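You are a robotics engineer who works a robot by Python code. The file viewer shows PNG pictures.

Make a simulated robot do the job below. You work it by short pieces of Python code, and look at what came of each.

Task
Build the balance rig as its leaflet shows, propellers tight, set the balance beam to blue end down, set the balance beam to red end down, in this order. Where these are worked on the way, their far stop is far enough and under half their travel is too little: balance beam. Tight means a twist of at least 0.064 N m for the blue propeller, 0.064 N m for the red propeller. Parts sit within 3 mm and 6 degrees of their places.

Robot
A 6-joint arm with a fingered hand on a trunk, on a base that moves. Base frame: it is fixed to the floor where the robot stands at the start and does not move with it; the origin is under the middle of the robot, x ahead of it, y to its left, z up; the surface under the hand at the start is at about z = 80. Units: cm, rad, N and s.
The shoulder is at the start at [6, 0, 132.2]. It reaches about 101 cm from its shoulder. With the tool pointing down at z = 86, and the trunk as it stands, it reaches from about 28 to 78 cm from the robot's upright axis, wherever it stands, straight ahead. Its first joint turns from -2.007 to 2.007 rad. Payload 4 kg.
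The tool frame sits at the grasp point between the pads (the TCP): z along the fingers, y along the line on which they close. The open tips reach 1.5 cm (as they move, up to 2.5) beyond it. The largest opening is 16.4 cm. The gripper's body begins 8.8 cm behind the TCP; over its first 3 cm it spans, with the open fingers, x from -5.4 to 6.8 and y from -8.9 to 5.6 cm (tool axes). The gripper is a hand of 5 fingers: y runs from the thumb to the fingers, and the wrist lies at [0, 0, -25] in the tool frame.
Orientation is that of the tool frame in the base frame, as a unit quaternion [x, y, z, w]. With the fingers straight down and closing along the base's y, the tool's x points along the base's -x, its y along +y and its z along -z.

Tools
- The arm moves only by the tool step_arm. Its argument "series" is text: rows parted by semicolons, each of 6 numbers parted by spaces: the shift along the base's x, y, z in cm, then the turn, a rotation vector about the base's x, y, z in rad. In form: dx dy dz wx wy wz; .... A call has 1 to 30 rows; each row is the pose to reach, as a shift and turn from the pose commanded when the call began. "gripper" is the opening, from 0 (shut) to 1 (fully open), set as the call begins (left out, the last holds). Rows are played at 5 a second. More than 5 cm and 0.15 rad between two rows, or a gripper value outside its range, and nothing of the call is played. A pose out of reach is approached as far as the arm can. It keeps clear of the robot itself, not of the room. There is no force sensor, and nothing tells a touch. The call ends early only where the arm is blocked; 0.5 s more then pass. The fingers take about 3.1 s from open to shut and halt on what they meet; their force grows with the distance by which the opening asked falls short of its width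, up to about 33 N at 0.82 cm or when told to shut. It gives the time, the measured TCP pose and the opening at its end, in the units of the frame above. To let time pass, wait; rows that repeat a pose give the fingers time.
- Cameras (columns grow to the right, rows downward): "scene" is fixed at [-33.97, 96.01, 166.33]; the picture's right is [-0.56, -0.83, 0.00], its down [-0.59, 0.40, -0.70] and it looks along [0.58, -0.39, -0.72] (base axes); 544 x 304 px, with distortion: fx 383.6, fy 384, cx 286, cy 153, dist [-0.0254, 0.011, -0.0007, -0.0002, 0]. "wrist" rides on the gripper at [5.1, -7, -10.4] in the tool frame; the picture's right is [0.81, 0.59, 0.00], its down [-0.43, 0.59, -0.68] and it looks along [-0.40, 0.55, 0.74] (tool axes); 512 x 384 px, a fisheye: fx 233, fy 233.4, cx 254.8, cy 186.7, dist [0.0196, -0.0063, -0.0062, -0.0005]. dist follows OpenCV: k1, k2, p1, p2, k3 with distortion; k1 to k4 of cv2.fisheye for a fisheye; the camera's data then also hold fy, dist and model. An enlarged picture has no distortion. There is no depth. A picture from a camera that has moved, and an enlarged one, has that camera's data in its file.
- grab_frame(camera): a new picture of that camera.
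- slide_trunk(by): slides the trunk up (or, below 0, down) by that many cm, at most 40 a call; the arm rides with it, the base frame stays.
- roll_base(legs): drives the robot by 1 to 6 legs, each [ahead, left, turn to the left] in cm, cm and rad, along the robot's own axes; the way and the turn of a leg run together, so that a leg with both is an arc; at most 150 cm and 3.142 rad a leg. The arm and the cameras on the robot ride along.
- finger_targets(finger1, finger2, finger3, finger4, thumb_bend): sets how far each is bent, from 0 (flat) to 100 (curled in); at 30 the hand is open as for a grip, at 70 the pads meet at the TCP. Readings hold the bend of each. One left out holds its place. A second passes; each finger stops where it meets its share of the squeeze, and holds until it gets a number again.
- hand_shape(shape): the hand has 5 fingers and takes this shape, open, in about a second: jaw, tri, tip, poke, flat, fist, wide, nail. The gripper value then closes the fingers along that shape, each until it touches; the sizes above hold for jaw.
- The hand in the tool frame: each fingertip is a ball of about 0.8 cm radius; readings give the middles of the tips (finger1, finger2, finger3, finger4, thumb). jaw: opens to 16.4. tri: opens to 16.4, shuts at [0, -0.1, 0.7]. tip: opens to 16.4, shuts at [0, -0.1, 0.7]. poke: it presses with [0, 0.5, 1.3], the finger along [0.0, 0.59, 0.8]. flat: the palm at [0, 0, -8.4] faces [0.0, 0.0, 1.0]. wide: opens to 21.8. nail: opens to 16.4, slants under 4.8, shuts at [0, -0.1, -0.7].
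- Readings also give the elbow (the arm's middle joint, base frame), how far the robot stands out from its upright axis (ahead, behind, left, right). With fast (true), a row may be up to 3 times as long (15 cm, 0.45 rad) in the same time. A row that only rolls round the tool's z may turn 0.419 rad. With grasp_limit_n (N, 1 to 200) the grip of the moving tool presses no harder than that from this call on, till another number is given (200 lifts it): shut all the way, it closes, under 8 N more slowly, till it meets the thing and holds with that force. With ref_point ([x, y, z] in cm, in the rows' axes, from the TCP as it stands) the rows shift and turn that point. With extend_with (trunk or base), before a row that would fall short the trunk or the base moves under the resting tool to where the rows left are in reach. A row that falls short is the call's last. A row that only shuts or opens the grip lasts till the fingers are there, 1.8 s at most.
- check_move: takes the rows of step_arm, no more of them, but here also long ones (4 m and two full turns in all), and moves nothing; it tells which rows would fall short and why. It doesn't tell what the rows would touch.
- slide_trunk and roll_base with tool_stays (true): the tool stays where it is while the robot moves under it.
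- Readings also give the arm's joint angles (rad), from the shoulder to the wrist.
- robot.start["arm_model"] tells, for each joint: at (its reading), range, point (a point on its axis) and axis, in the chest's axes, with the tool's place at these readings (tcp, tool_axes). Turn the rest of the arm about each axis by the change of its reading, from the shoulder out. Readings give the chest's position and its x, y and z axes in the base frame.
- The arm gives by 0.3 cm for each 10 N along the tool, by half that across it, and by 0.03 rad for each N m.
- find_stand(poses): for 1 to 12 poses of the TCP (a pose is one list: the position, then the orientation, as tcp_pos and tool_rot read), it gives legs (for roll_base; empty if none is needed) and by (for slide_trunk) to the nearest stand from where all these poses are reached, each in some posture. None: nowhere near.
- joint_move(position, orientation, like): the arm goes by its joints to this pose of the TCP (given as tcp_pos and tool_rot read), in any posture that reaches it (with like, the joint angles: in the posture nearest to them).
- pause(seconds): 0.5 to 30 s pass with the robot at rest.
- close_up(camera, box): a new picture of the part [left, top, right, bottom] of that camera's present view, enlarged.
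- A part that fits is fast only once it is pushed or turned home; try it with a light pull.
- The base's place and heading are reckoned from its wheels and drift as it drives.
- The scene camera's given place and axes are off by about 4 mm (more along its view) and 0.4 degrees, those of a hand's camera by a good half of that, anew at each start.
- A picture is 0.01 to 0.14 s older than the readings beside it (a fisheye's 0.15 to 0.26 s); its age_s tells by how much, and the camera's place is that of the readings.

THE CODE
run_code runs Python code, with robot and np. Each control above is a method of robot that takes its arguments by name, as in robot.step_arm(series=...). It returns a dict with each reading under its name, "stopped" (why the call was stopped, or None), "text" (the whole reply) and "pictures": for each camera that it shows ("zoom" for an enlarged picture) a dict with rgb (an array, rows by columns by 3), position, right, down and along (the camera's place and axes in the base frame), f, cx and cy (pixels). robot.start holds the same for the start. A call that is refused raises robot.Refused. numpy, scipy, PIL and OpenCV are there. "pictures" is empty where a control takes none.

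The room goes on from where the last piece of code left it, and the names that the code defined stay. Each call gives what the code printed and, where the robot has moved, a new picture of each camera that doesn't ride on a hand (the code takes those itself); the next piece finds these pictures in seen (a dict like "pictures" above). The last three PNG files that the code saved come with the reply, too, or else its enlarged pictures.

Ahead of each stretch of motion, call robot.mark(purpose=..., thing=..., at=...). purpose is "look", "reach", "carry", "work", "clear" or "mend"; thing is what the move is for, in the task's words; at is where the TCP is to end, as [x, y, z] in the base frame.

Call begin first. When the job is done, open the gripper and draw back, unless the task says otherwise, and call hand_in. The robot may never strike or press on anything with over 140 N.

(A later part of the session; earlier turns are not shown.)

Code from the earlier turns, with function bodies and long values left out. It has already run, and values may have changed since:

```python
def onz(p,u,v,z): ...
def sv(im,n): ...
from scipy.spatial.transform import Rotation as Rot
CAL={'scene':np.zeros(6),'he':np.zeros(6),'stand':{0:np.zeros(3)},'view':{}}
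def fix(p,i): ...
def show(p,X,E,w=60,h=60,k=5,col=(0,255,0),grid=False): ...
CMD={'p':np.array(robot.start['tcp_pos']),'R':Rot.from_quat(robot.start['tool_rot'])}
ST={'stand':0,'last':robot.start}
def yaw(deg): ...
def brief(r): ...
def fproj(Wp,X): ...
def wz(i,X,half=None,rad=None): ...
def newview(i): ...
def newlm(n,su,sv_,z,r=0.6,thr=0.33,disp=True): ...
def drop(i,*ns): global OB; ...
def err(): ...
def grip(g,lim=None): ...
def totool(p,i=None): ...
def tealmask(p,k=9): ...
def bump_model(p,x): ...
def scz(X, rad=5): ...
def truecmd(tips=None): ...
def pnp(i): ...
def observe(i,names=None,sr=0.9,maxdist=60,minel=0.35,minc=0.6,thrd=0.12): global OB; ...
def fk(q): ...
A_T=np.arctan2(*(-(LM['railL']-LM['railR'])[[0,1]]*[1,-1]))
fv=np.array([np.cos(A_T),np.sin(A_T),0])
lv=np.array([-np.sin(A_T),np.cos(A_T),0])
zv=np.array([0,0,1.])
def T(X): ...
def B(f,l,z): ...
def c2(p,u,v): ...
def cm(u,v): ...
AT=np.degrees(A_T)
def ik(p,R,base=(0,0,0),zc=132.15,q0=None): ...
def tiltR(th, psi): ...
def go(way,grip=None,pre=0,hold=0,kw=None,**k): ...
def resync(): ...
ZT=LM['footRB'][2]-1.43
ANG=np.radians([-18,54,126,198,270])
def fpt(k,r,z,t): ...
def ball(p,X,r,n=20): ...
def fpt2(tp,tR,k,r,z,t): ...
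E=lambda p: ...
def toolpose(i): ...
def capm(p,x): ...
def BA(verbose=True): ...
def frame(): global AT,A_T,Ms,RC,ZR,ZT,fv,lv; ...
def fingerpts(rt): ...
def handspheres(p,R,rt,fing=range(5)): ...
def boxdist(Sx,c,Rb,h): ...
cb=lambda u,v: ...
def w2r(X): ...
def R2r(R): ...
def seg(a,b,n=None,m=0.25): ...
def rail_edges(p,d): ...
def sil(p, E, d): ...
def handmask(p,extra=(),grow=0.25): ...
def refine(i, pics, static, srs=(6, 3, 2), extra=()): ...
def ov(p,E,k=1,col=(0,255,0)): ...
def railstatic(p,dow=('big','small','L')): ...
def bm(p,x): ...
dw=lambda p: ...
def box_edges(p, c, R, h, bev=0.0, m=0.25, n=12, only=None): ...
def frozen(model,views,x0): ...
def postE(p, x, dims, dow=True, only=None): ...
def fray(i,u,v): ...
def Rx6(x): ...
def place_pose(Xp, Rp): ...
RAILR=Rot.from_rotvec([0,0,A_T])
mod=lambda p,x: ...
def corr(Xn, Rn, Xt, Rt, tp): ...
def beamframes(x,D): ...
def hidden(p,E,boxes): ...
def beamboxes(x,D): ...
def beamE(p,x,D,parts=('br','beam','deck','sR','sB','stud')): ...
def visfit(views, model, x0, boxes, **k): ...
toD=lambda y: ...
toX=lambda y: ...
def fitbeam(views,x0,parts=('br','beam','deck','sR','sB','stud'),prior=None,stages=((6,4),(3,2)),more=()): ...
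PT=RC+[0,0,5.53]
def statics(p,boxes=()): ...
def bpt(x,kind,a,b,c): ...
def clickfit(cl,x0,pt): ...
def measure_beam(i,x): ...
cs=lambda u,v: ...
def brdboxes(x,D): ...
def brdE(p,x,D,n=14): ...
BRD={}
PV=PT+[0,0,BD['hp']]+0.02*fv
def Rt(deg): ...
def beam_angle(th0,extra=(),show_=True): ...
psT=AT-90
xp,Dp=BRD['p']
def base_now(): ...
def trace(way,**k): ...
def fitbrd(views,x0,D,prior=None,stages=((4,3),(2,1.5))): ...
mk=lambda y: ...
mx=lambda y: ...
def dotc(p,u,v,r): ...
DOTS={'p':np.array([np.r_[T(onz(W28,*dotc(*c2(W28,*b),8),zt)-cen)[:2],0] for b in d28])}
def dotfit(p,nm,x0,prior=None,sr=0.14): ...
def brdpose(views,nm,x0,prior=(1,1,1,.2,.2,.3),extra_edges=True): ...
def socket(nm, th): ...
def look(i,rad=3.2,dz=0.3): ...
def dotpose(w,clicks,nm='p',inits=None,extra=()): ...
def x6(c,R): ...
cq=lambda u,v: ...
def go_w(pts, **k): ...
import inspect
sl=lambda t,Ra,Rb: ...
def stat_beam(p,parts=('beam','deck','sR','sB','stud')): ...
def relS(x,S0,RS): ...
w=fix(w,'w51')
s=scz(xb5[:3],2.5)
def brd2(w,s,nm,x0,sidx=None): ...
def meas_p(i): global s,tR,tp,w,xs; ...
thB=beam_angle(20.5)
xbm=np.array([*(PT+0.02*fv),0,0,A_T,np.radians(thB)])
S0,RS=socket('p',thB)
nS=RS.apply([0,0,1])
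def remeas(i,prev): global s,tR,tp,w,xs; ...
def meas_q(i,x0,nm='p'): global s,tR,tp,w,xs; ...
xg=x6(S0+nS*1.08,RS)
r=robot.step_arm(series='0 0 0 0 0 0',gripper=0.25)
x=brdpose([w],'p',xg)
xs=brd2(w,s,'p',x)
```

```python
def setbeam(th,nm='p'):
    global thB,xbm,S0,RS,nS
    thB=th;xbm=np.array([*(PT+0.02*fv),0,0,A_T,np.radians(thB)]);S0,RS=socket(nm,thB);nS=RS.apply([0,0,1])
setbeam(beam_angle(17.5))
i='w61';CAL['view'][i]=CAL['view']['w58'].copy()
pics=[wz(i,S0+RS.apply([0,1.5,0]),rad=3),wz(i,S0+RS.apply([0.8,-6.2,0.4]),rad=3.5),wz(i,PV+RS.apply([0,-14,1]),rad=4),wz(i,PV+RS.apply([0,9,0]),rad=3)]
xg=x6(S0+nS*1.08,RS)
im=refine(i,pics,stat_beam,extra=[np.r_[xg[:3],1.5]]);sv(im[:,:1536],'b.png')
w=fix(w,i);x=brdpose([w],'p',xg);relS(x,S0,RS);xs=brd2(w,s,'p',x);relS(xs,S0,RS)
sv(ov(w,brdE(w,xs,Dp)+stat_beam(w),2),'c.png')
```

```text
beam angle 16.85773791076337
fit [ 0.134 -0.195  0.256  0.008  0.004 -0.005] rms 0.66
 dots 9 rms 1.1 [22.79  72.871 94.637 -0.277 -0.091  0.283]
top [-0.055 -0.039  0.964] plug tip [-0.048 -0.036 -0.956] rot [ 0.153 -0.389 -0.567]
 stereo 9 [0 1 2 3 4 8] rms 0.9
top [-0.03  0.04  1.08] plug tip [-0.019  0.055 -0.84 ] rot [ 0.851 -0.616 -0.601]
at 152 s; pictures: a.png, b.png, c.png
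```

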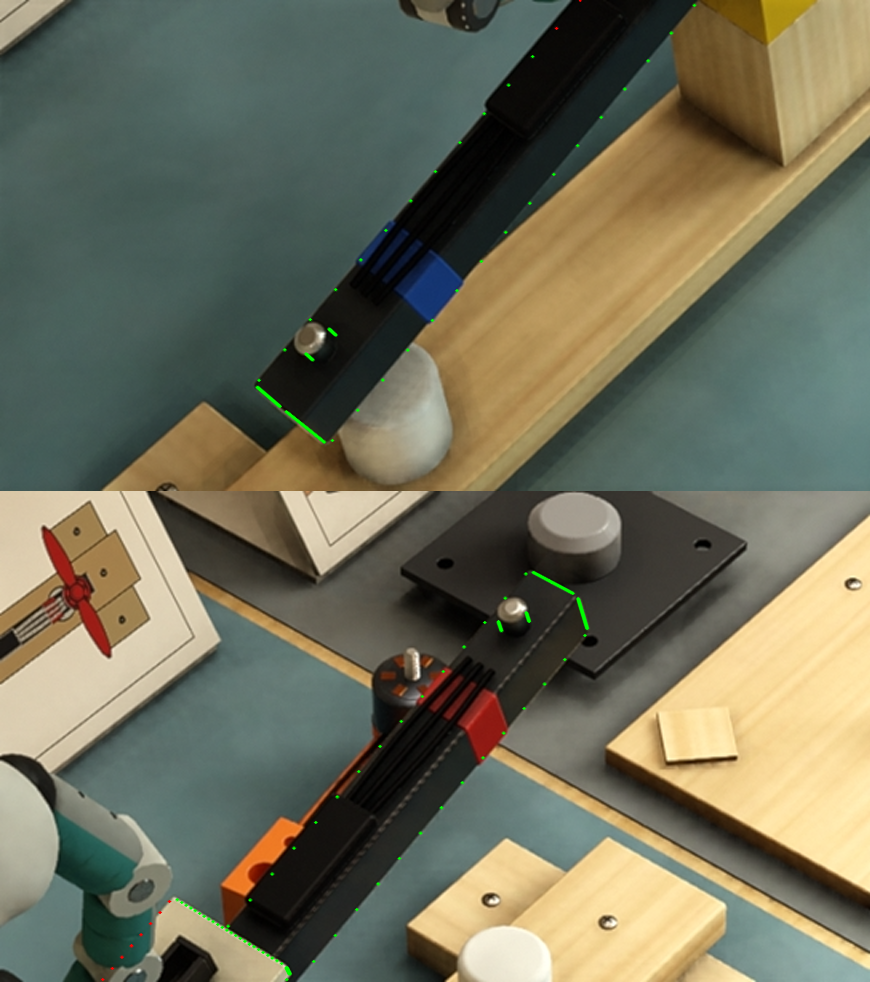

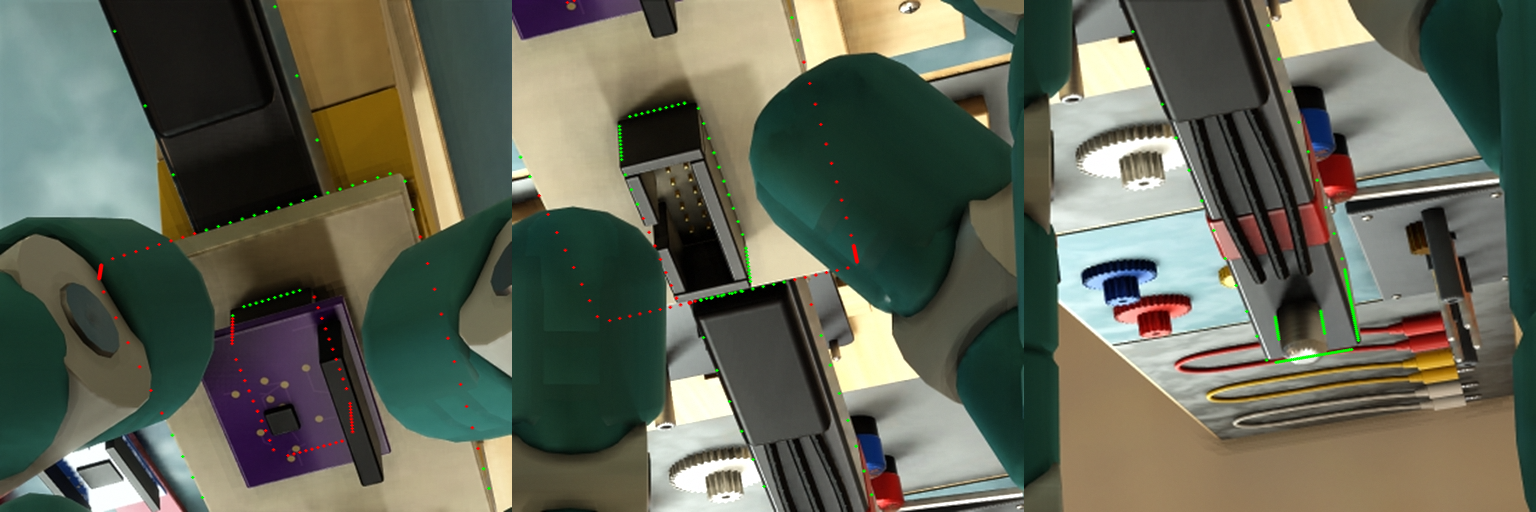

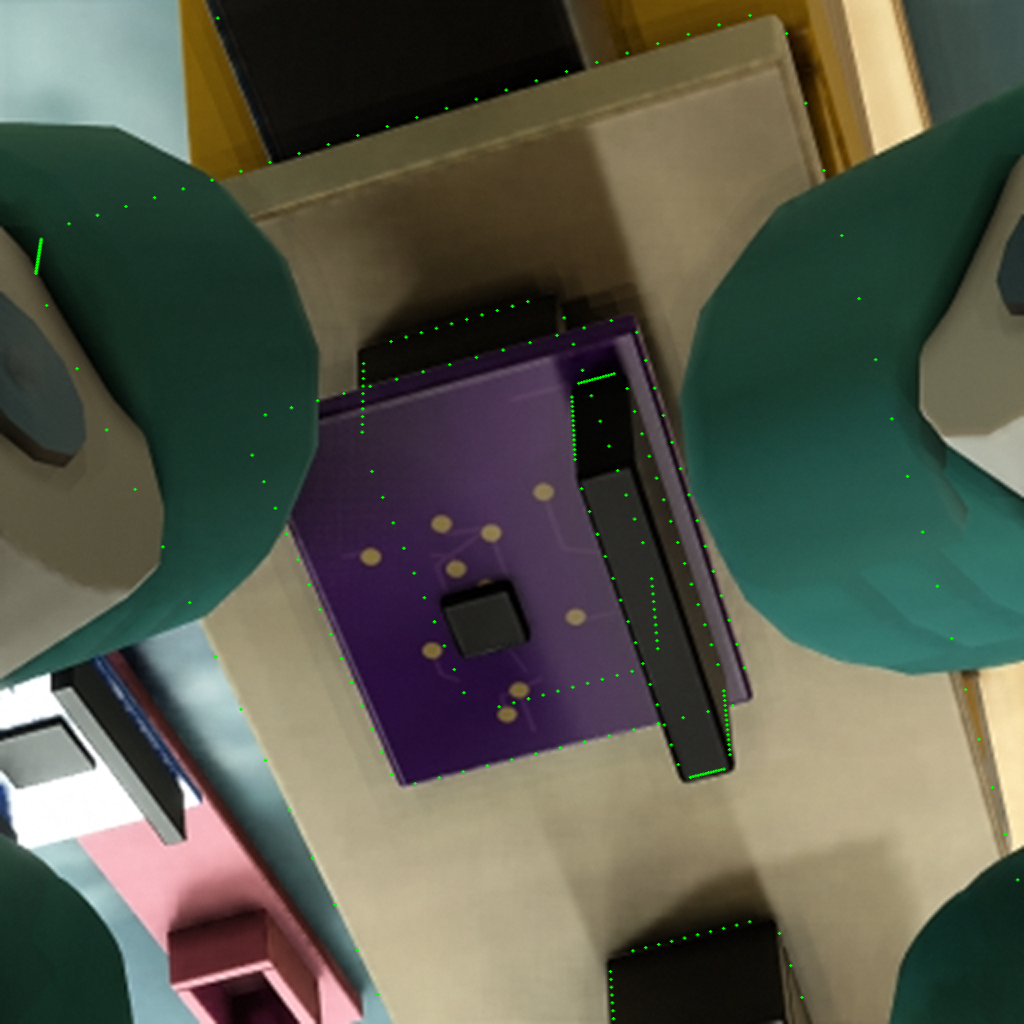

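```python
print(BRD['b'],T(BRD['b'][0][:3]),DOTS.keys(),psT,AT)
xB,Db=BRD['b']
s=scz(xB[:3],4);sv(ov(s,brdE(s,xB,Db),2),'a.png')
s2=scz(xB[:3],12);sv(ov(s2,[np.array([B(29.7,37.2,ZT),B(29.7,55,ZT),B(29.1,34.9,ZT),B(29.1,57.3,ZT)])],2),'b.png')
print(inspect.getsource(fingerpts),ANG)
if 'b' in DOTS: print(DOTS['b'])
print(beam_angle(16.9,show_=False))
```

```text
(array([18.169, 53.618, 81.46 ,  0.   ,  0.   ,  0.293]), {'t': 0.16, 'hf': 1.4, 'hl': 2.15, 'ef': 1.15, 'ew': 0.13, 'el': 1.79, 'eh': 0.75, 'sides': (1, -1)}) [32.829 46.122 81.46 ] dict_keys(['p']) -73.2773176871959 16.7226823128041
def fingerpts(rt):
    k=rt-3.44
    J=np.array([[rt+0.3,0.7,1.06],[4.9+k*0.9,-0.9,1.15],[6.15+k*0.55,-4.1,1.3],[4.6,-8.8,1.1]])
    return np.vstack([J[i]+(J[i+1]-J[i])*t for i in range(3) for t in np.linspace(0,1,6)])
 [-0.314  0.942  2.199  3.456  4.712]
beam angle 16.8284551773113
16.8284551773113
at 152 s; pictures: a.png, b.png
```

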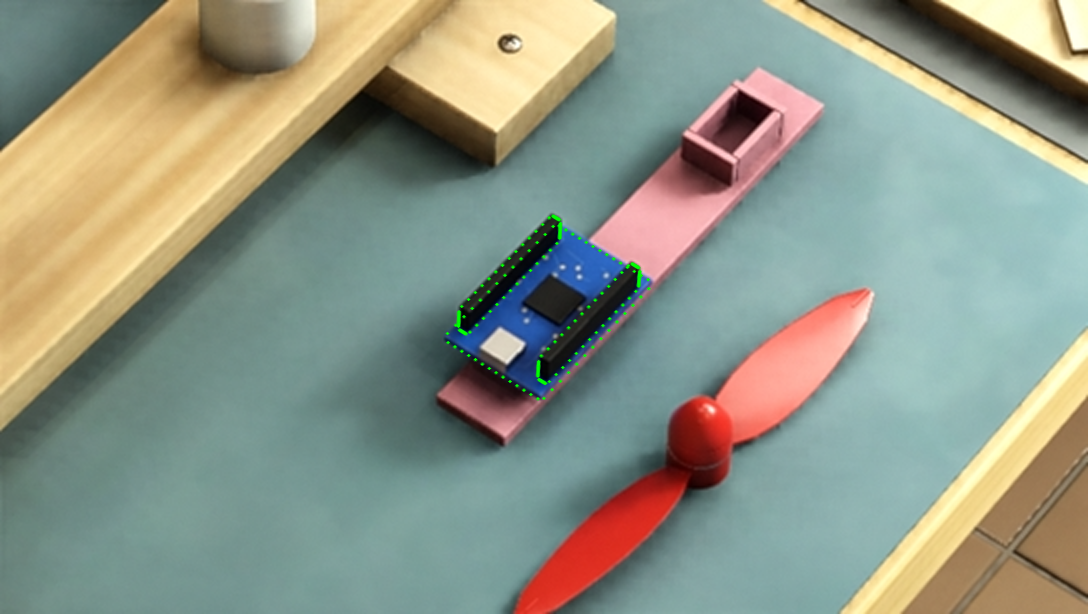

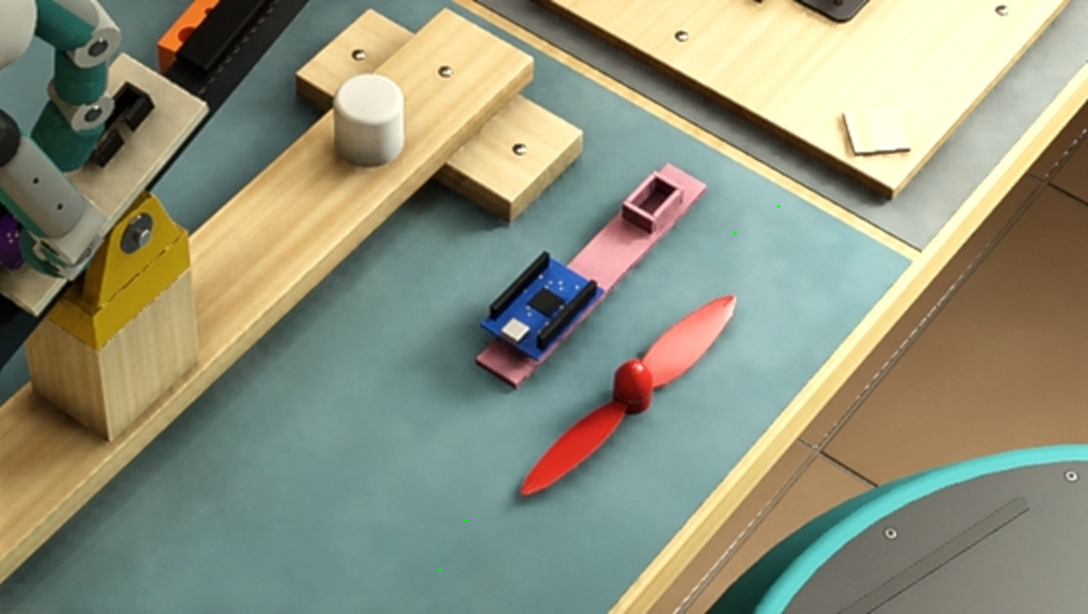

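```python
def onbeam(s_,h,th,f=0): return PV+(Rt(th)*RAILR).apply([f,s_,h])
R1=yaw(psT)
def tcp_push(s_,th,side):  # finger 2 or 3 (side: +1 toward +l) resting on the beam's top at s_
    return onbeam(s_,1.68,th)-2.03*fv-side*1.46*lv+0.68*zv
pa=tcp_push(-14.2,thB,-1);pm=tcp_push(-11.5,0,1);pe=tcp_push(-12.6,-20.5,1)
print(T(pa),T(pm),T(pe))
ST['off']=np.array([0,0,-0.1])
robot.mark(purpose='work',thing='balance beam',at=[float(a) for a in pe])
r=robot.hand_shape(shape='tri');brief(r);print(r['fingertips'])
way=[(B(42,60,102),sl(.35,CMD['R'],R1)),(pa+[0,0,3.2],R1),(pa+[0,0,1.0],R1)]
trace([(p-ST['off'],R) for p,R in way],w=0.12)
r=go_w(way,grip=0.207,w=0.12);print(r['fingertips'])
s=scz(pa,6);sv(ov(s,stat_beam(s),2),'a.png')
```

```text
[40.819 47.981 98.94 ] [40.819 46.664 94.894] [40.819 45.773 90.375]
t 152.6 tcp [22.67, 73.91, 97.92] err [ 0.146 -0.19  -0.019] [-3.586 -5.991  3.084] open 15.59 stopped None
  q [-1.398, 1.021, 0.0, 1.328, -0.178, 1.1, 2.463] bend [14.0, 31.0, 31.0, 2.0, 32.0] chest [3.05, 19.24, 132.2]
[[10.34, -3.41, -0.46], [5.24, 7.08, 0.68], [-5.19, 7.2, 0.71], [-10.95, -3.55, -0.79], [-0.01, -8.94, 0.7]]
1 [42.7 63.5 98.8] [-1.388  0.98   1.387 -0.165  1.059  2.443] 0.0
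2 [ 42.2  61.  101. ] [-1.363  0.843  1.575 -0.149  0.946  2.405] 0.0
3 [ 41.8  57.8 102.1] [-1.327  0.724  1.756 -0.129  0.819  2.351] 0.0
4 [ 41.4  54.1 102.2] [-1.279  0.631  1.925 -0.102  0.682  2.277] 0.0
5 [ 41.1  50.5 102.2] [-1.22   0.549  2.076 -0.055  0.555  2.171] 0.0
6 [ 40.8  48.  101.3] [-1.172  0.521  2.169 -0.001  0.454  2.068] 0.0
7 [ 40.8  48.  100. ] [-1.171  0.554  2.164  0.     0.426  2.066] 0.0
every row is in reach
fingertips at the last pose, as now bent (base frame): [[31.5, 67.2, 100.7], [33.9, 55.3, 99.4], [25.7, 48.7, 99.4], [14.3, 53.5, 101.0], [19.6, 64.8, 99.4]]
t 154.6 tcp [25.2, 57.78, 100.28] err [-0.087  0.083  0.24 ] [ 1.988 -5.659 -1.062] open 6.45 stopped None
  q [-1.178, 0.536, 0.0, 2.176, -0.009, 0.424, 2.082] bend [0.0, 56.0, 57.0, 0.0, 51.0] chest [3.17, 19.25, 132.18]
[[11.28, -3.72, -1.09], [2.14, 2.91, 0.74], [-2.05, 2.83, 0.69], [-11.09, -3.58, -0.9], [-0.03, -4.68, 0.75]]
at 155 s; pictures: scene, a.png
```

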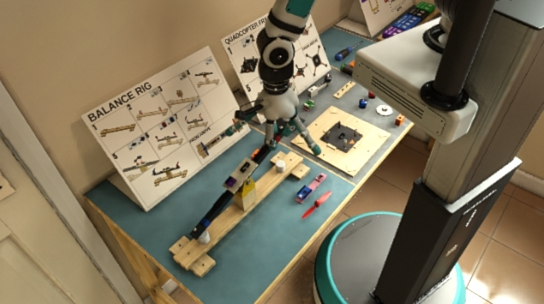

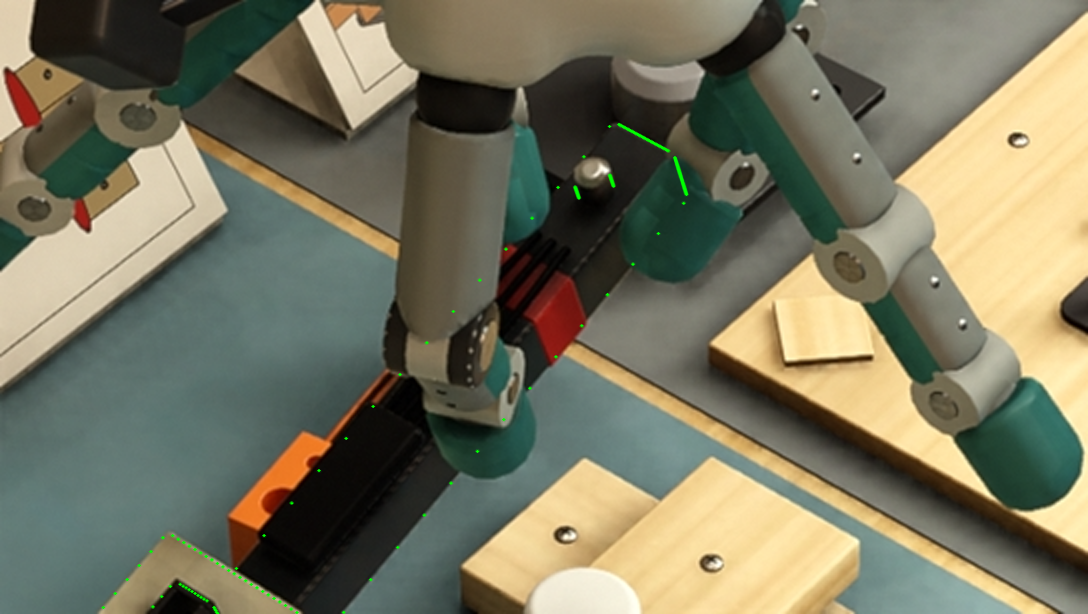

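```python
import types,dis
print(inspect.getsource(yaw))
mine={'R0','w','s','x0','tp','tR','sl','off','way','rows','bx','Sx','p','R','d','x','i','im','pics','S0','RS','ex','xs','pc','Rc','f4','hd','cB','RB','Rb','Rn','ph','Rh','ax','dR','pg','zt','pa','pm','pe','R1','xB','Db','s2','xb','Xs','Ow','Os','k','f','r_','fn','tgt','rw','w2','xp','xg','nS'}
def gl(code):
    o={ins.argval for ins in dis.get_instructions(code) if ins.opname=='LOAD_GLOBAL'}
    for c in code.co_consts:
        if isinstance(c,types.CodeType): o|=gl(c)
    return o
for n_,f_ in list(globals().items()):
    if isinstance(f_,types.FunctionType) and f_.__globals__ is globals():
        u=gl(f_.__code__)&mine
        if u: print(n_,u)
```

```text
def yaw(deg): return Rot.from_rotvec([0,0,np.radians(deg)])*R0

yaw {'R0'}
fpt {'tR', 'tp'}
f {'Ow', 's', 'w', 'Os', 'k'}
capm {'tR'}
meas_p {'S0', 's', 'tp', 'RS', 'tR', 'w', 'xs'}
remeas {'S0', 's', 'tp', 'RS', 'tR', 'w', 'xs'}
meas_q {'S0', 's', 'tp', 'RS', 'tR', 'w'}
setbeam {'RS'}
at 155 s; pictures: none, as the robot has not moved
```

```python
RDOWN=Rot.from_matrix(np.diag([-1.,1,-1]))
def yaw(deg): return Rot.from_rotvec([0,0,np.radians(deg)])*RDOWN
R0=RDOWN;R1=yaw(psT)
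way=[(pa+[0,0,0.9],R1),(pa,R1),(pm,R1),(pe+[0,0,.8],R1)]
trace([(p-ST['off'],R) for p,R in way],v=3.0,w=0.14,rnd=1.0)
r=go_w(way[:1],w=0.14);print(r['fingertips'])
s=scz(pa,6);sv(ov(s,stat_beam(s),2),'a.png')
```

```text
1 [ 40.8  48.  100. ] [-1.174  0.552  2.166  0.     0.425  2.047] 0.0
2 [ 40.8  48.  100. ] [-1.174  0.553  2.166  0.     0.425  1.98 ] 0.0
3 [ 40.8  48.  100. ] [-1.174  0.553  2.166  0.     0.425  1.868] 0.0
4 [ 40.8  48.  100. ] [-1.174  0.553  2.166  0.     0.425  1.734] 0.0
5 [ 40.8  48.  100. ] [-1.174  0.553  2.166  0.     0.425  1.601] 0.0
6 [ 40.8  48.  100. ] [-1.174  0.554  2.166  0.     0.424  1.467] 0.0
7 [ 40.8  48.  100. ] [-1.174  0.554  2.166  0.     0.424  1.333] 0.0
8 [ 40.8  48.  100. ] [-1.174  0.554  2.166  0.     0.424  1.199] 0.0
9 [ 40.8  48.  100. ] [-1.174  0.555  2.166  0.     0.424  1.066] 0.0
10 [40.8 48.  99.9] [-1.174  0.555  2.166  0.     0.423  0.932] 0.0
11 [40.8 47.7 98.2] [-1.17   0.599  2.162  0.     0.384  0.878] 0.0
12 [40.8 46.8 95.5] [-1.156  0.664  2.161  0.     0.318  0.864] 0.0
13 [40.8 46.2 93.1] [-1.146  0.724  2.153  0.     0.266  0.854] 0.0
14 [40.8 45.9 91.7] [-1.141  0.762  2.145  0.     0.237  0.849] 0.0
15 [40.8 45.8 91.3] [-1.139  0.774  2.142  0.     0.227  0.847] 0.0
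every row is in reach
fingertips at the last pose, as now bent (base frame): [[19.2, 65.2, 92.4], [27.5, 57.5, 90.7], [28.3, 54.7, 90.6], [25.7, 43.9, 92.1], [23.3, 54.8, 90.6]]
t 158.0 tcp [25.3, 57.55, 99.91] err [ 0.013 -0.147 -0.03 ] [ 4.815 -3.581 -0.87 ] open 3.45 stopped None
  q [-1.173, 0.543, 0.0, 2.18, -0.005, 0.41, 0.887] bend [0.0, 62.0, 62.0, 0.0, 61.0] chest [3.18, 19.2, 132.18]
[[11.16, -3.61, -1.02], [1.49, 2.03, 0.63], [-1.5, 1.98, 0.7], [-11.37, -3.63, -1.1], [-0.03, -2.56, 0.66]]
at 158 s; pictures: scene, a.png
```

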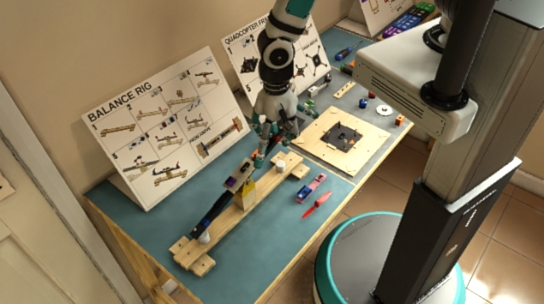

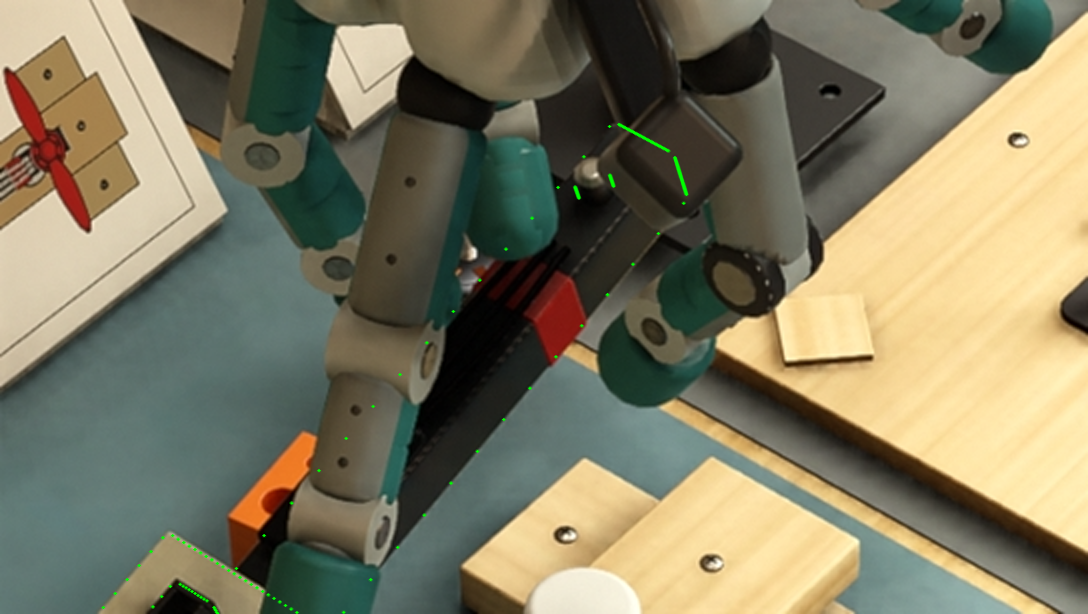

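```python
r=go_w([(pa,R1),(pm,R1),(pe,R1)],v=1.4,rnd=1.0,hold=1);print(r['fingertips'])
ST['wv']='w62';newview('w62')
setbeam(beam_angle(-20.0),'b')
```

```text
t 160.5 tcp [26.05, 55.62, 90.55] err [0.128 0.037 0.075] [ 6.833 -7.575 -3.67 ] open 3.46 stopped None
  q [-1.141, 0.784, 0.0, 2.147, -0.01, 0.199, 0.862] bend [0.0, 62.0, 62.0, 0.0, 61.0] chest [3.18, 19.21, 132.18]
[[11.25, -3.71, -1.08], [1.39, 2.02, 0.61], [-1.5, 1.98, 0.7], [-11.37, -3.63, -1.1], [-0.03, -2.56, 0.66]]
beam angle -19.95234429230767
at 160 s; pictures: scene, a.png
```

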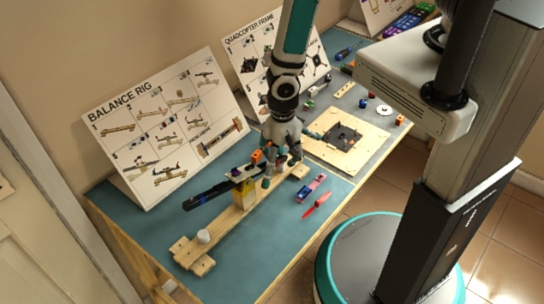

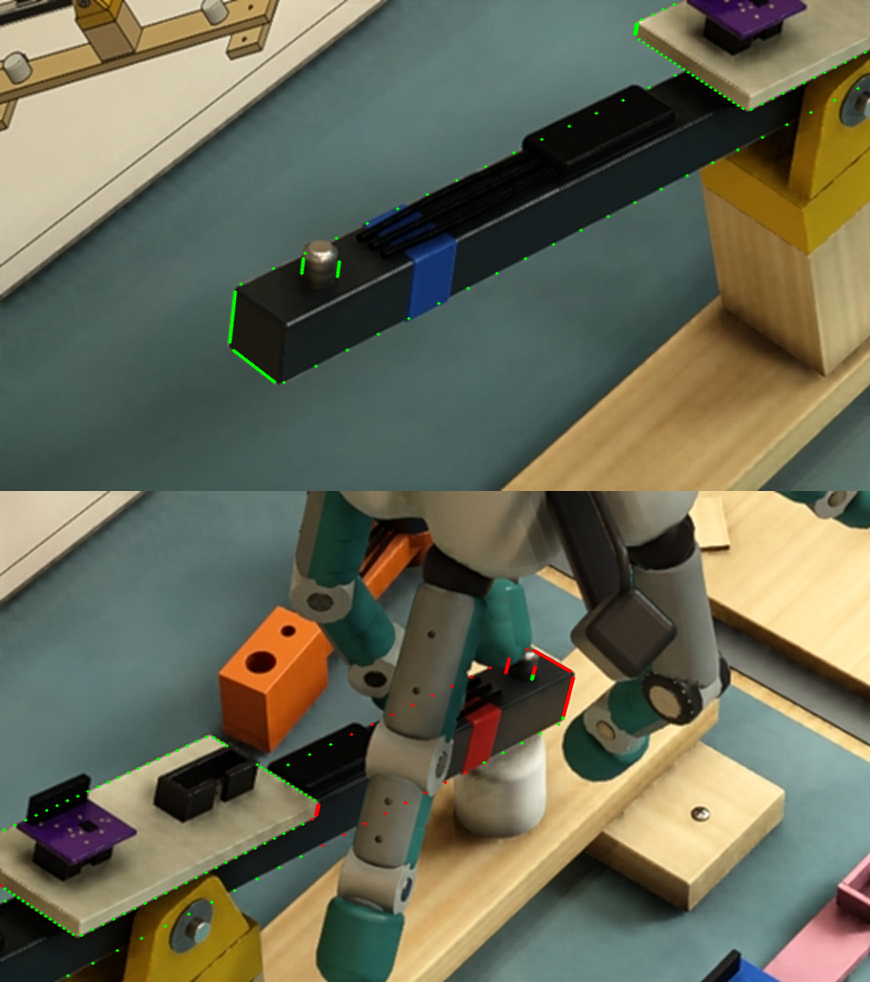

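```python
gB=xB[:3]+0.22*fv+[0,0,0.47+0.68]
robot.mark(purpose='reach',thing='blue board',at=[float(a) for a in gB])
way=[(CMD['p']+[0,0,1.2]-1.0*fv,R1),(B(34,46.1,91),R1),(gB+[0,0,4],R1),(gB+[0,0,1.6],R1)]
trace(way,v=3.0,rnd=2)
r=go(way,v=3.0,rnd=2,hold=2);print(r['fingertips'])
ST['wv']='w63';newview('w63');im=observe('w63');tp,tR=toolpose('w63');print('tp',T(tp),T(gB))
w=wz('w63',xB[:3],rad=3.4);sv(ov(w,brdE(w,xB,Db),2),'a.png')
s=scz(xB[:3],4);sv(ov(s,brdE(s,xB,Db),2),'b.png');sv(im,'c.png')
```

```text
1 [40.  45.8 91.3] [-1.156  0.769  2.158  0.     0.217  0.864] 0.0
2 [37.2 45.9 91.4] [-1.213  0.752  2.206  0.001  0.186  0.92 ] 0.0
3 [34.6 46.1 90.7] [-1.273  0.761  2.239  0.002  0.144  0.979] 0.0
4 [33.4 46.1 88.3] [-1.3    0.829  2.223  0.004  0.091  1.004] 0.0
5 [33.  46.1 85.4] [-1.309  0.917  2.184  0.009  0.044  1.009] 0.0
6 [33.  46.1 84.2] [-1.309  0.954  2.163  0.014  0.027  1.003] 0.0
every row is in reach
fingertips at the last pose, as now bent (base frame): [[11.6, 63.4, 85.3], [19.9, 55.6, 83.6], [20.8, 52.8, 83.5], [18.2, 41.8, 85.3], [16.0, 52.9, 83.6]]
t 162.5 tcp [18.55, 53.71, 84.2] err [ 0.17   0.029 -0.01 ] [ 2.015 -3.99  -2.474] open 3.38 stopped None
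  q [-1.309, 0.946, 0.0, 2.173, -0.108, 0.017, 1.126] bend [0.0, 62.0, 62.0, 0.0, 61.0] chest [3.15, 19.23, 132.18]
[[11.25, -3.71, -1.08], [1.43, 2.08, 0.66], [-1.5, 1.98, 0.7], [-11.37, -3.63, -1.1], [-0.03, -2.56, 0.66]]
pnp w63 [-0.042  0.082  0.01 ] [-1.699  1.429  0.656] {'jsF': 0.01, 'footRF': 0.01}
tp [33.055 46.359 84.178] [33.049 46.122 82.61 ]
at 162 s; pictures: scene, a.png, b.png, c.png
```

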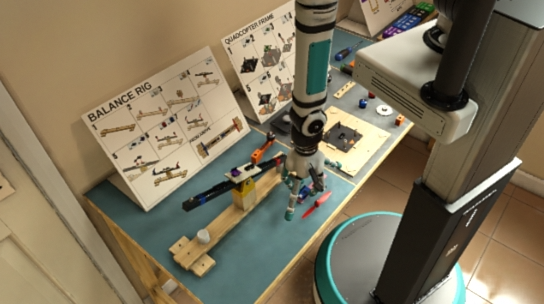

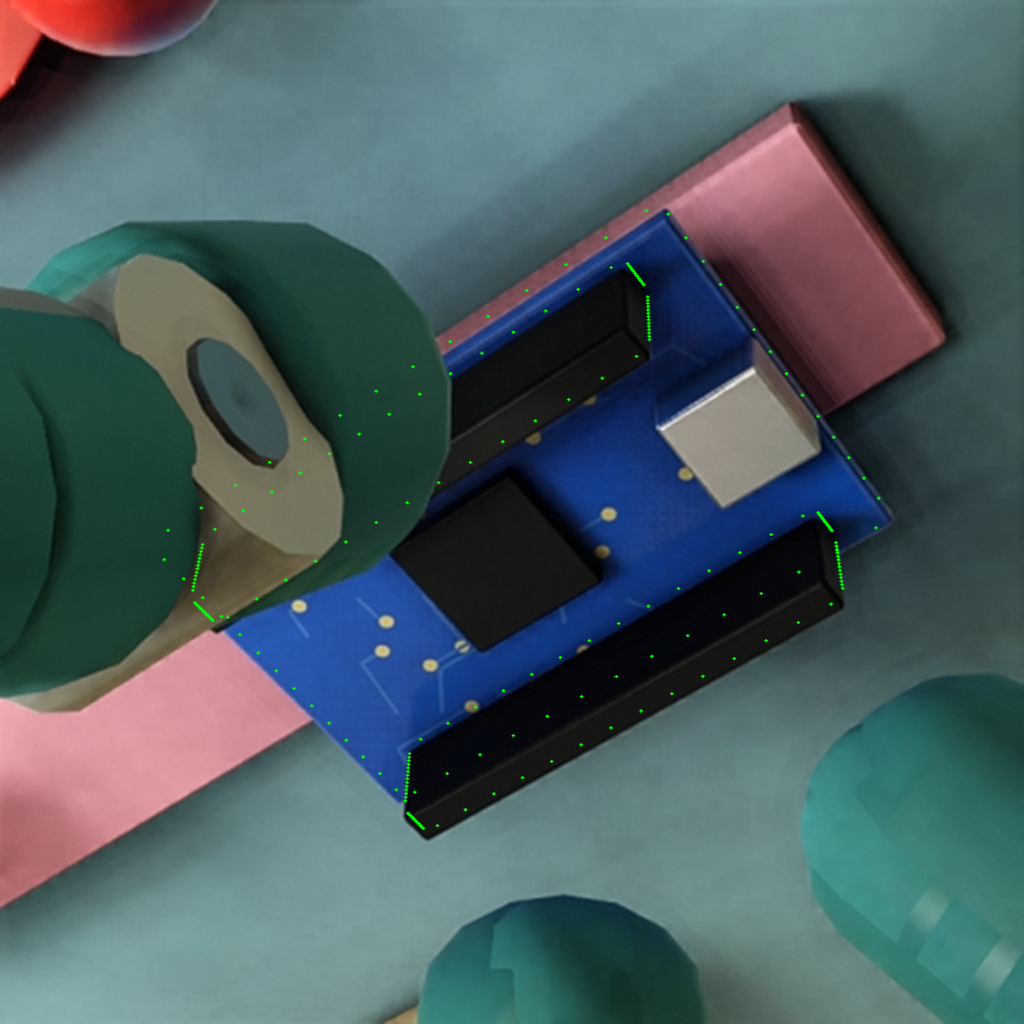

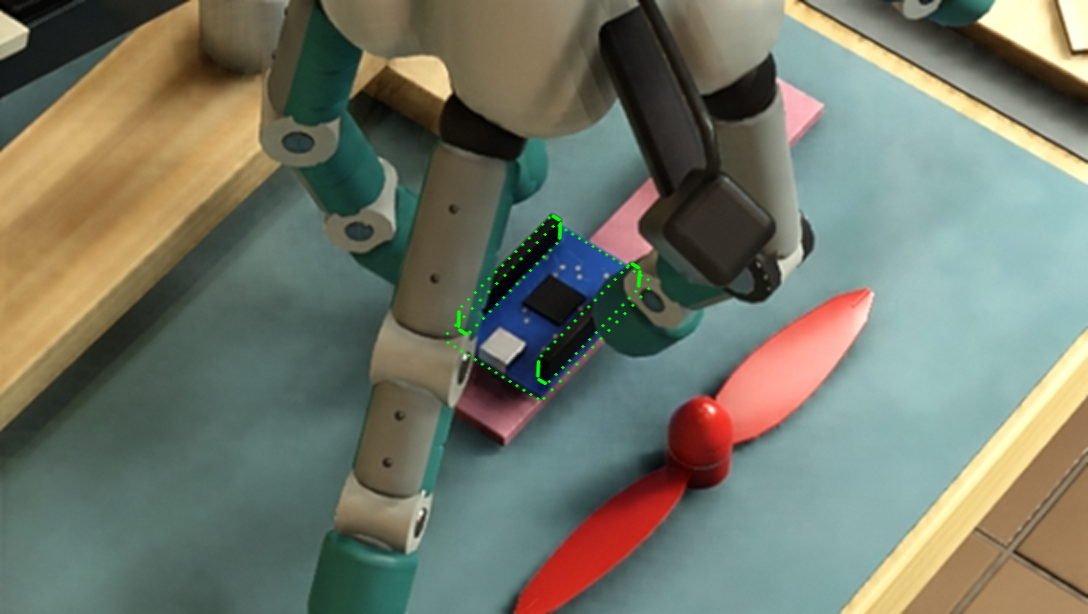

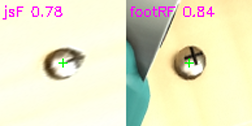

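```python
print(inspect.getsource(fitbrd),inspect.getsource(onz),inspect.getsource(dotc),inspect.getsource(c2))
V=[handmask(w),handmask(scz(xB[:3],2.6))]
xb,m2=visfit(V,lambda p,x:brdE(p,x,Db),xB,lambda x:brdboxes(x,Db),prior=[.3,.3,.3,.005,.005,.03],stages=((4,3),(2,2)))
print(T(xb[:3]),xb[3:])
sv(ov(w,m2(V[0],xb),2),'a.png')
cl=[(299,606),(386,621),(382,651),(430,665),(609,514),(603,551),(685,474),(471,706)]
Pd=np.array([onz(w,*dotc(w,*c2(w,*c),6),xb[2]) for c in cl]);DOTS['b']=Rx6(xb).inv().apply(Pd-xb[:3]);print(DOTS['b'])
s=V[1];sv(show(s,xb[:3],[Pd]+brdE(s,xb,Db),w=110,h=110,k=4),'b.png')
```

```text
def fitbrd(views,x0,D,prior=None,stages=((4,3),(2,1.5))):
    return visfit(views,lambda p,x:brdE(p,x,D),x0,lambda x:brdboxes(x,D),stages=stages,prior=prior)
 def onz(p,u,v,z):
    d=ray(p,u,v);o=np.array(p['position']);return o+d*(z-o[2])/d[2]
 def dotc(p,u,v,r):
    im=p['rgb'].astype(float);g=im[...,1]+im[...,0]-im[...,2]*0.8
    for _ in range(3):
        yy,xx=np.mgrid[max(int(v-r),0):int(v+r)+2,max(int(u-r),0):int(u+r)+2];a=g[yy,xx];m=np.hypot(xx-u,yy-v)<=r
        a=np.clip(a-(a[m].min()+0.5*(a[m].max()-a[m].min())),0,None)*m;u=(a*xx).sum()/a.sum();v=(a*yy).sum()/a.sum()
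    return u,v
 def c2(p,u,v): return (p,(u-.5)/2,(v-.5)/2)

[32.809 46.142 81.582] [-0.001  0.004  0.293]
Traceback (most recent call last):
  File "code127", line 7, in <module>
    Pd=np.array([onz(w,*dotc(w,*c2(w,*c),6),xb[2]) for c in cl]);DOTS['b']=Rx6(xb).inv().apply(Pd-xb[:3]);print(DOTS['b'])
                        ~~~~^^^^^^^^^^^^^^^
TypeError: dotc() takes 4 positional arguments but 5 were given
at 162 s; pictures: a.png
```

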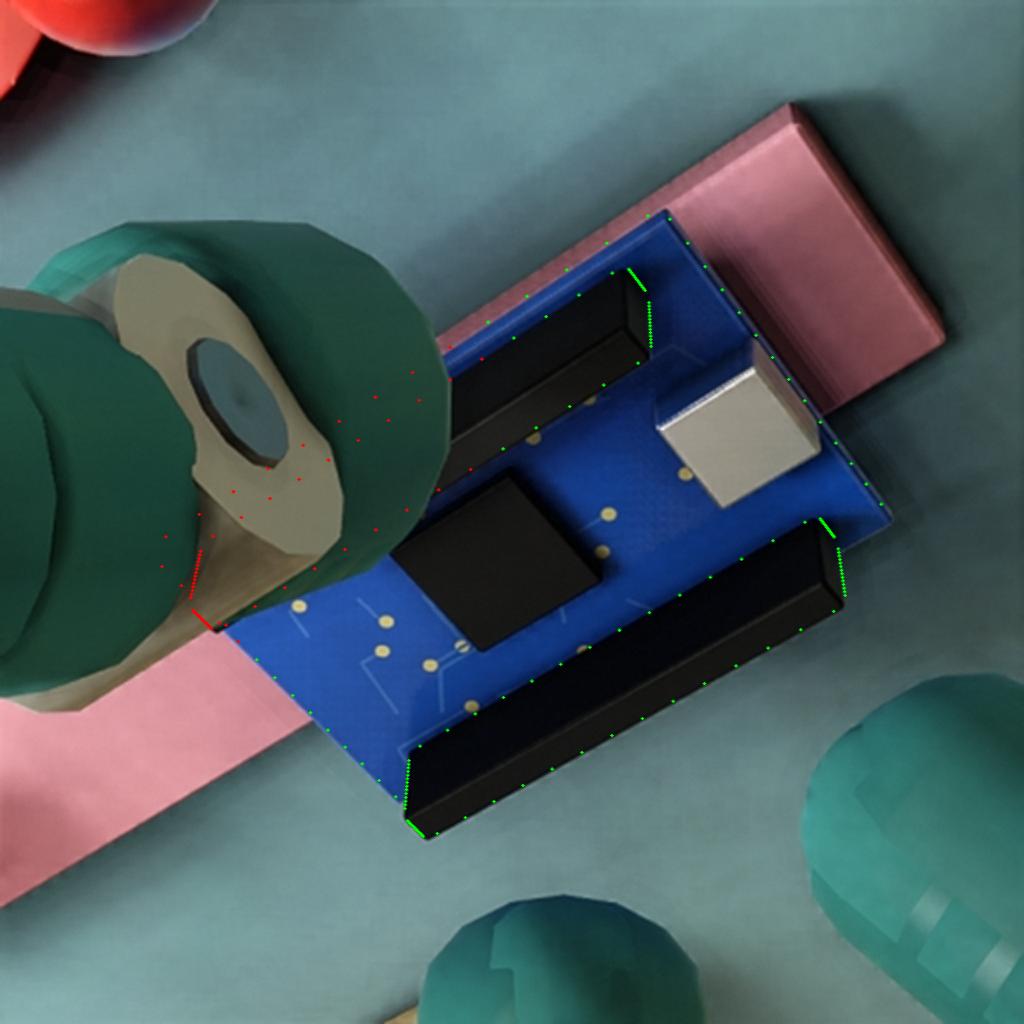

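```python
Pd=np.array([onz(w,*dotc(*c2(w,*c),6),xb[2]) for c in cl]);DOTS['b']=Rx6(xb).inv().apply(Pd-xb[:3]);print(DOTS['b'])
xB=xb.copy();gB=xB[:3]+0.22*fv+[0,0,0.45+0.68]
ST['off']=tp-CMD['p']
r=go_w([(gB+[0,0,0.8],R1),(gB,R1)],v=0.7,rnd=0.3,hold=2);print(r['fingertips'])
ST['wv']='w64';newview('w64');im=observe('w64');tp,tR=toolpose('w64');print('tp',T(tp),T(gB))
w=wz('w64',xB[:3],rad=3.4);s=scz(xB[:3],2.6)
xb,m2=fitbrd([handmask(w),handmask(s)],xB,Db,prior=[.3,.3,.3,.005,.005,.03]);print(T(xb[:3]),xb[3:])
print('tips',Rx6(xb).inv().apply(tp+tR.apply(r['fingertips'])-xb[:3]))
sv(ov(w,m2(w,xb),2),'a.png');s=scz(xB[:3],4);sv(ov(s,brdE(s,xb,Db),2),'b.png')
```

```text
[[-0.479 -1.593 -0.002]
 [-0.013 -1.176  0.   ]
 [ 0.172 -1.364  0.001]
 [ 0.474 -1.161  0.002]
 [ 0.176  0.633  0.001]
 [ 0.4    0.431  0.002]
 [ 0.211  1.291  0.001]
 [ 0.944 -1.147  0.004]]
t 163.8 tcp [18.42, 53.65, 82.82] err [0.002 0.184 0.076] [ 3.993  2.017 -0.87 ] open 3.38 stopped None
  q [-1.304, 0.986, 0.0, 2.15, -0.126, -0.003, 1.138] bend [0.0, 62.0, 62.0, 0.0, 61.0] chest [3.15, 19.23, 132.18]
[[11.25, -3.71, -1.08], [1.43, 2.08, 0.66], [-1.5, 1.98, 0.7], [-11.37, -3.63, -1.1], [-0.03, -2.56, 0.66]]
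pnp w64 [0.003 0.011 0.016] [-1.672 -0.084  1.01 ] {'jsF': 0.01, 'footRF': 0.0}
tp [33.19  46.141 82.782] [33.029 46.142 82.712]
[32.817 46.146 81.573] [-0.004  0.009  0.292]
tips [[ -3.358  11.242   2.278]
 [  2.448   1.425   0.574]
 [  2.349  -1.505   0.528]
 [ -3.277 -11.378   2.26 ]
 [ -2.192  -0.035   0.529]]
at 164 s; pictures: scene, a.png, b.png
```

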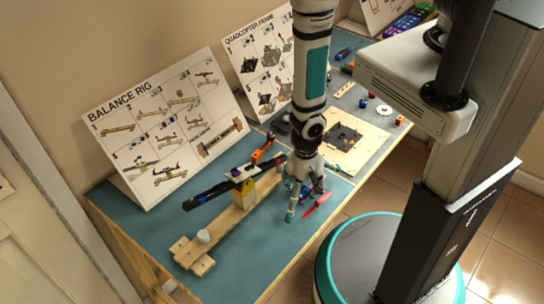

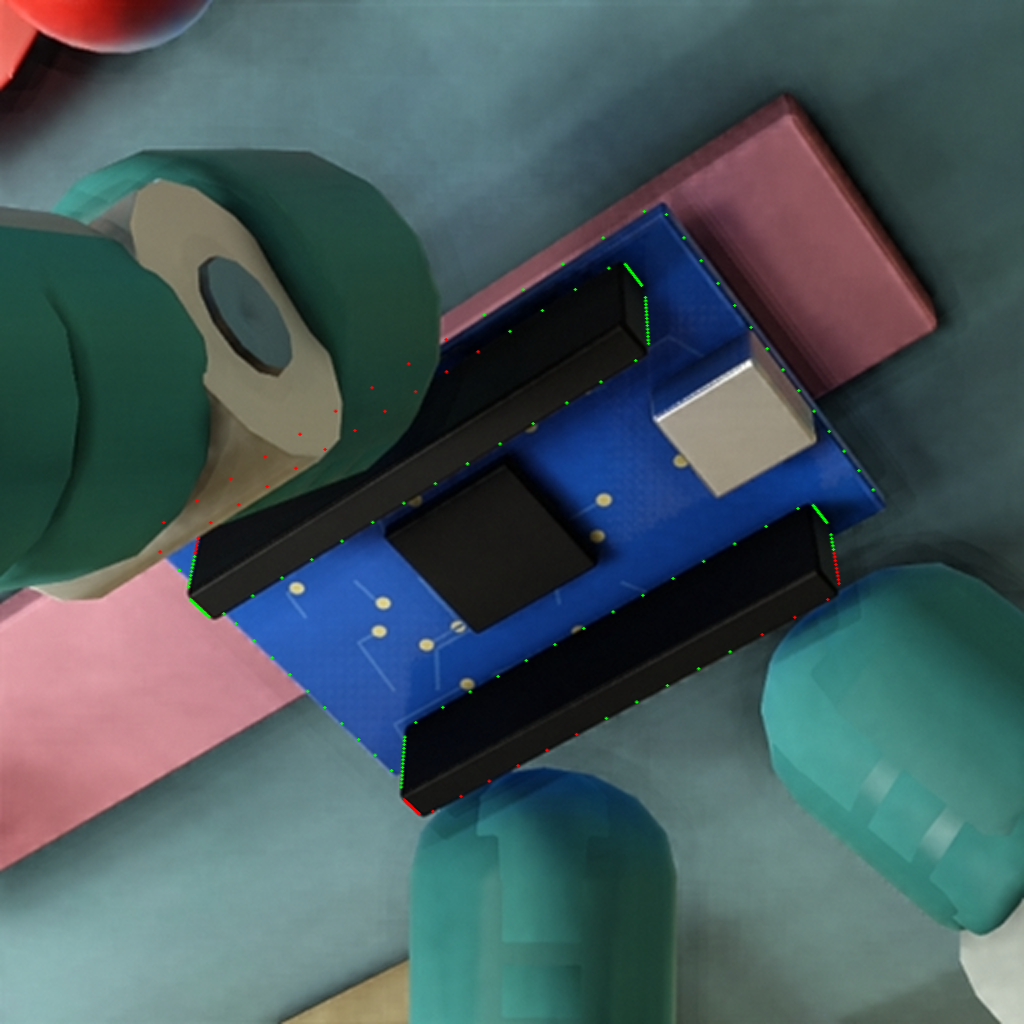

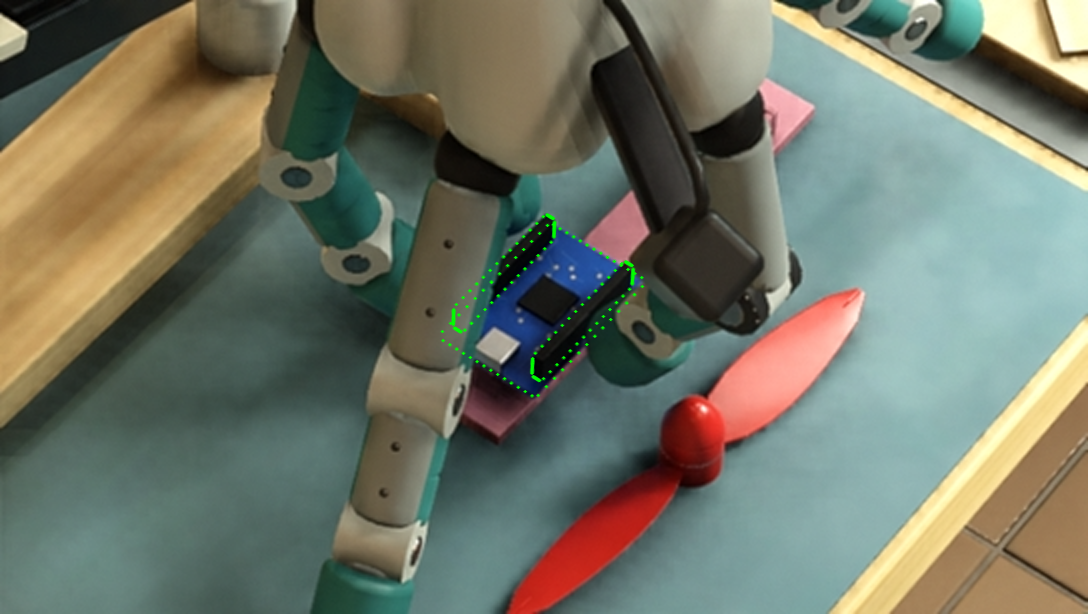

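```python
r=go([(CMD['p']-0.14*fv+[0,0,-0.12],None)],nmin=2)
r=robot.step_arm(series='0 0 0 0 0 0;0 0 0 0 0 0',gripper=0.0,grasp_limit_n=15);brief(r);print(r['fingertips'])
ST['wv']='w65';newview('w65');im=observe('w65');tp,tR=toolpose('w65');print('tp',T(tp),T(gB))
w=wz('w65',xB[:3],rad=3.4);s=scz(xB[:3],2.6)
xb,m2=fitbrd([handmask(w),handmask(s)],xB,Db,prior=[.3,.3,.3,.05,.05,.05]);print(T(xb[:3]),xb[3:])
print('tips',Rx6(xb).inv().apply(tp+tR.apply(r['fingertips'])-xb[:3]))
sv(ov(w,m2(w,xb),2),'a.png');s=scz(xB[:3],7);sv(ov(s,brdE(s,xb,Db),2),'b.png')
```

```text
t 164.5 tcp [18.2, 53.34, 82.69] err [-0.084 -0.086  0.066] [ 3.21  -2.388 -0.87 ] open 3.38 stopped None
  q [-1.307, 0.99, 0.0, 2.154, -0.119, -0.009, 1.136] bend [0.0, 62.0, 62.0, 0.0, 61.0] chest [3.15, 19.24, 132.18]
t 166.0 tcp [18.37, 53.5, 82.74] err [0.086 0.074 0.116] [ 3.21  -2.388 -0.87 ] open 2.6 stopped None
  q [-1.307, 0.991, 0.0, 2.152, -0.119, -0.009, 1.136] bend [18.0, 64.0, 64.0, 18.0, 63.0] chest [3.18, 19.25, 132.18]
[[9.91, -3.19, -0.03], [1.12, 1.67, 0.73], [-1.08, 1.76, 0.64], [-9.93, -3.21, 0.15], [-0.01, -1.95, 0.54]]
pnp w65 [0.014 0.004 0.003] [-0.087 -0.337  0.718] {'jsF': 0.0}
tp [32.969 46.074 82.664] [33.029 46.142 82.712]
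[32.78  46.074 81.543] [-0.021 -0.029  0.297]
tips [[-2.921  9.886  1.521]
 [ 1.873  1.101  0.385]
 [ 1.953 -1.101  0.405]
 [-3.053 -9.938  0.73 ]
 [-1.748 -0.017  0.619]]
at 166 s; pictures: scene, a.png, b.png
```

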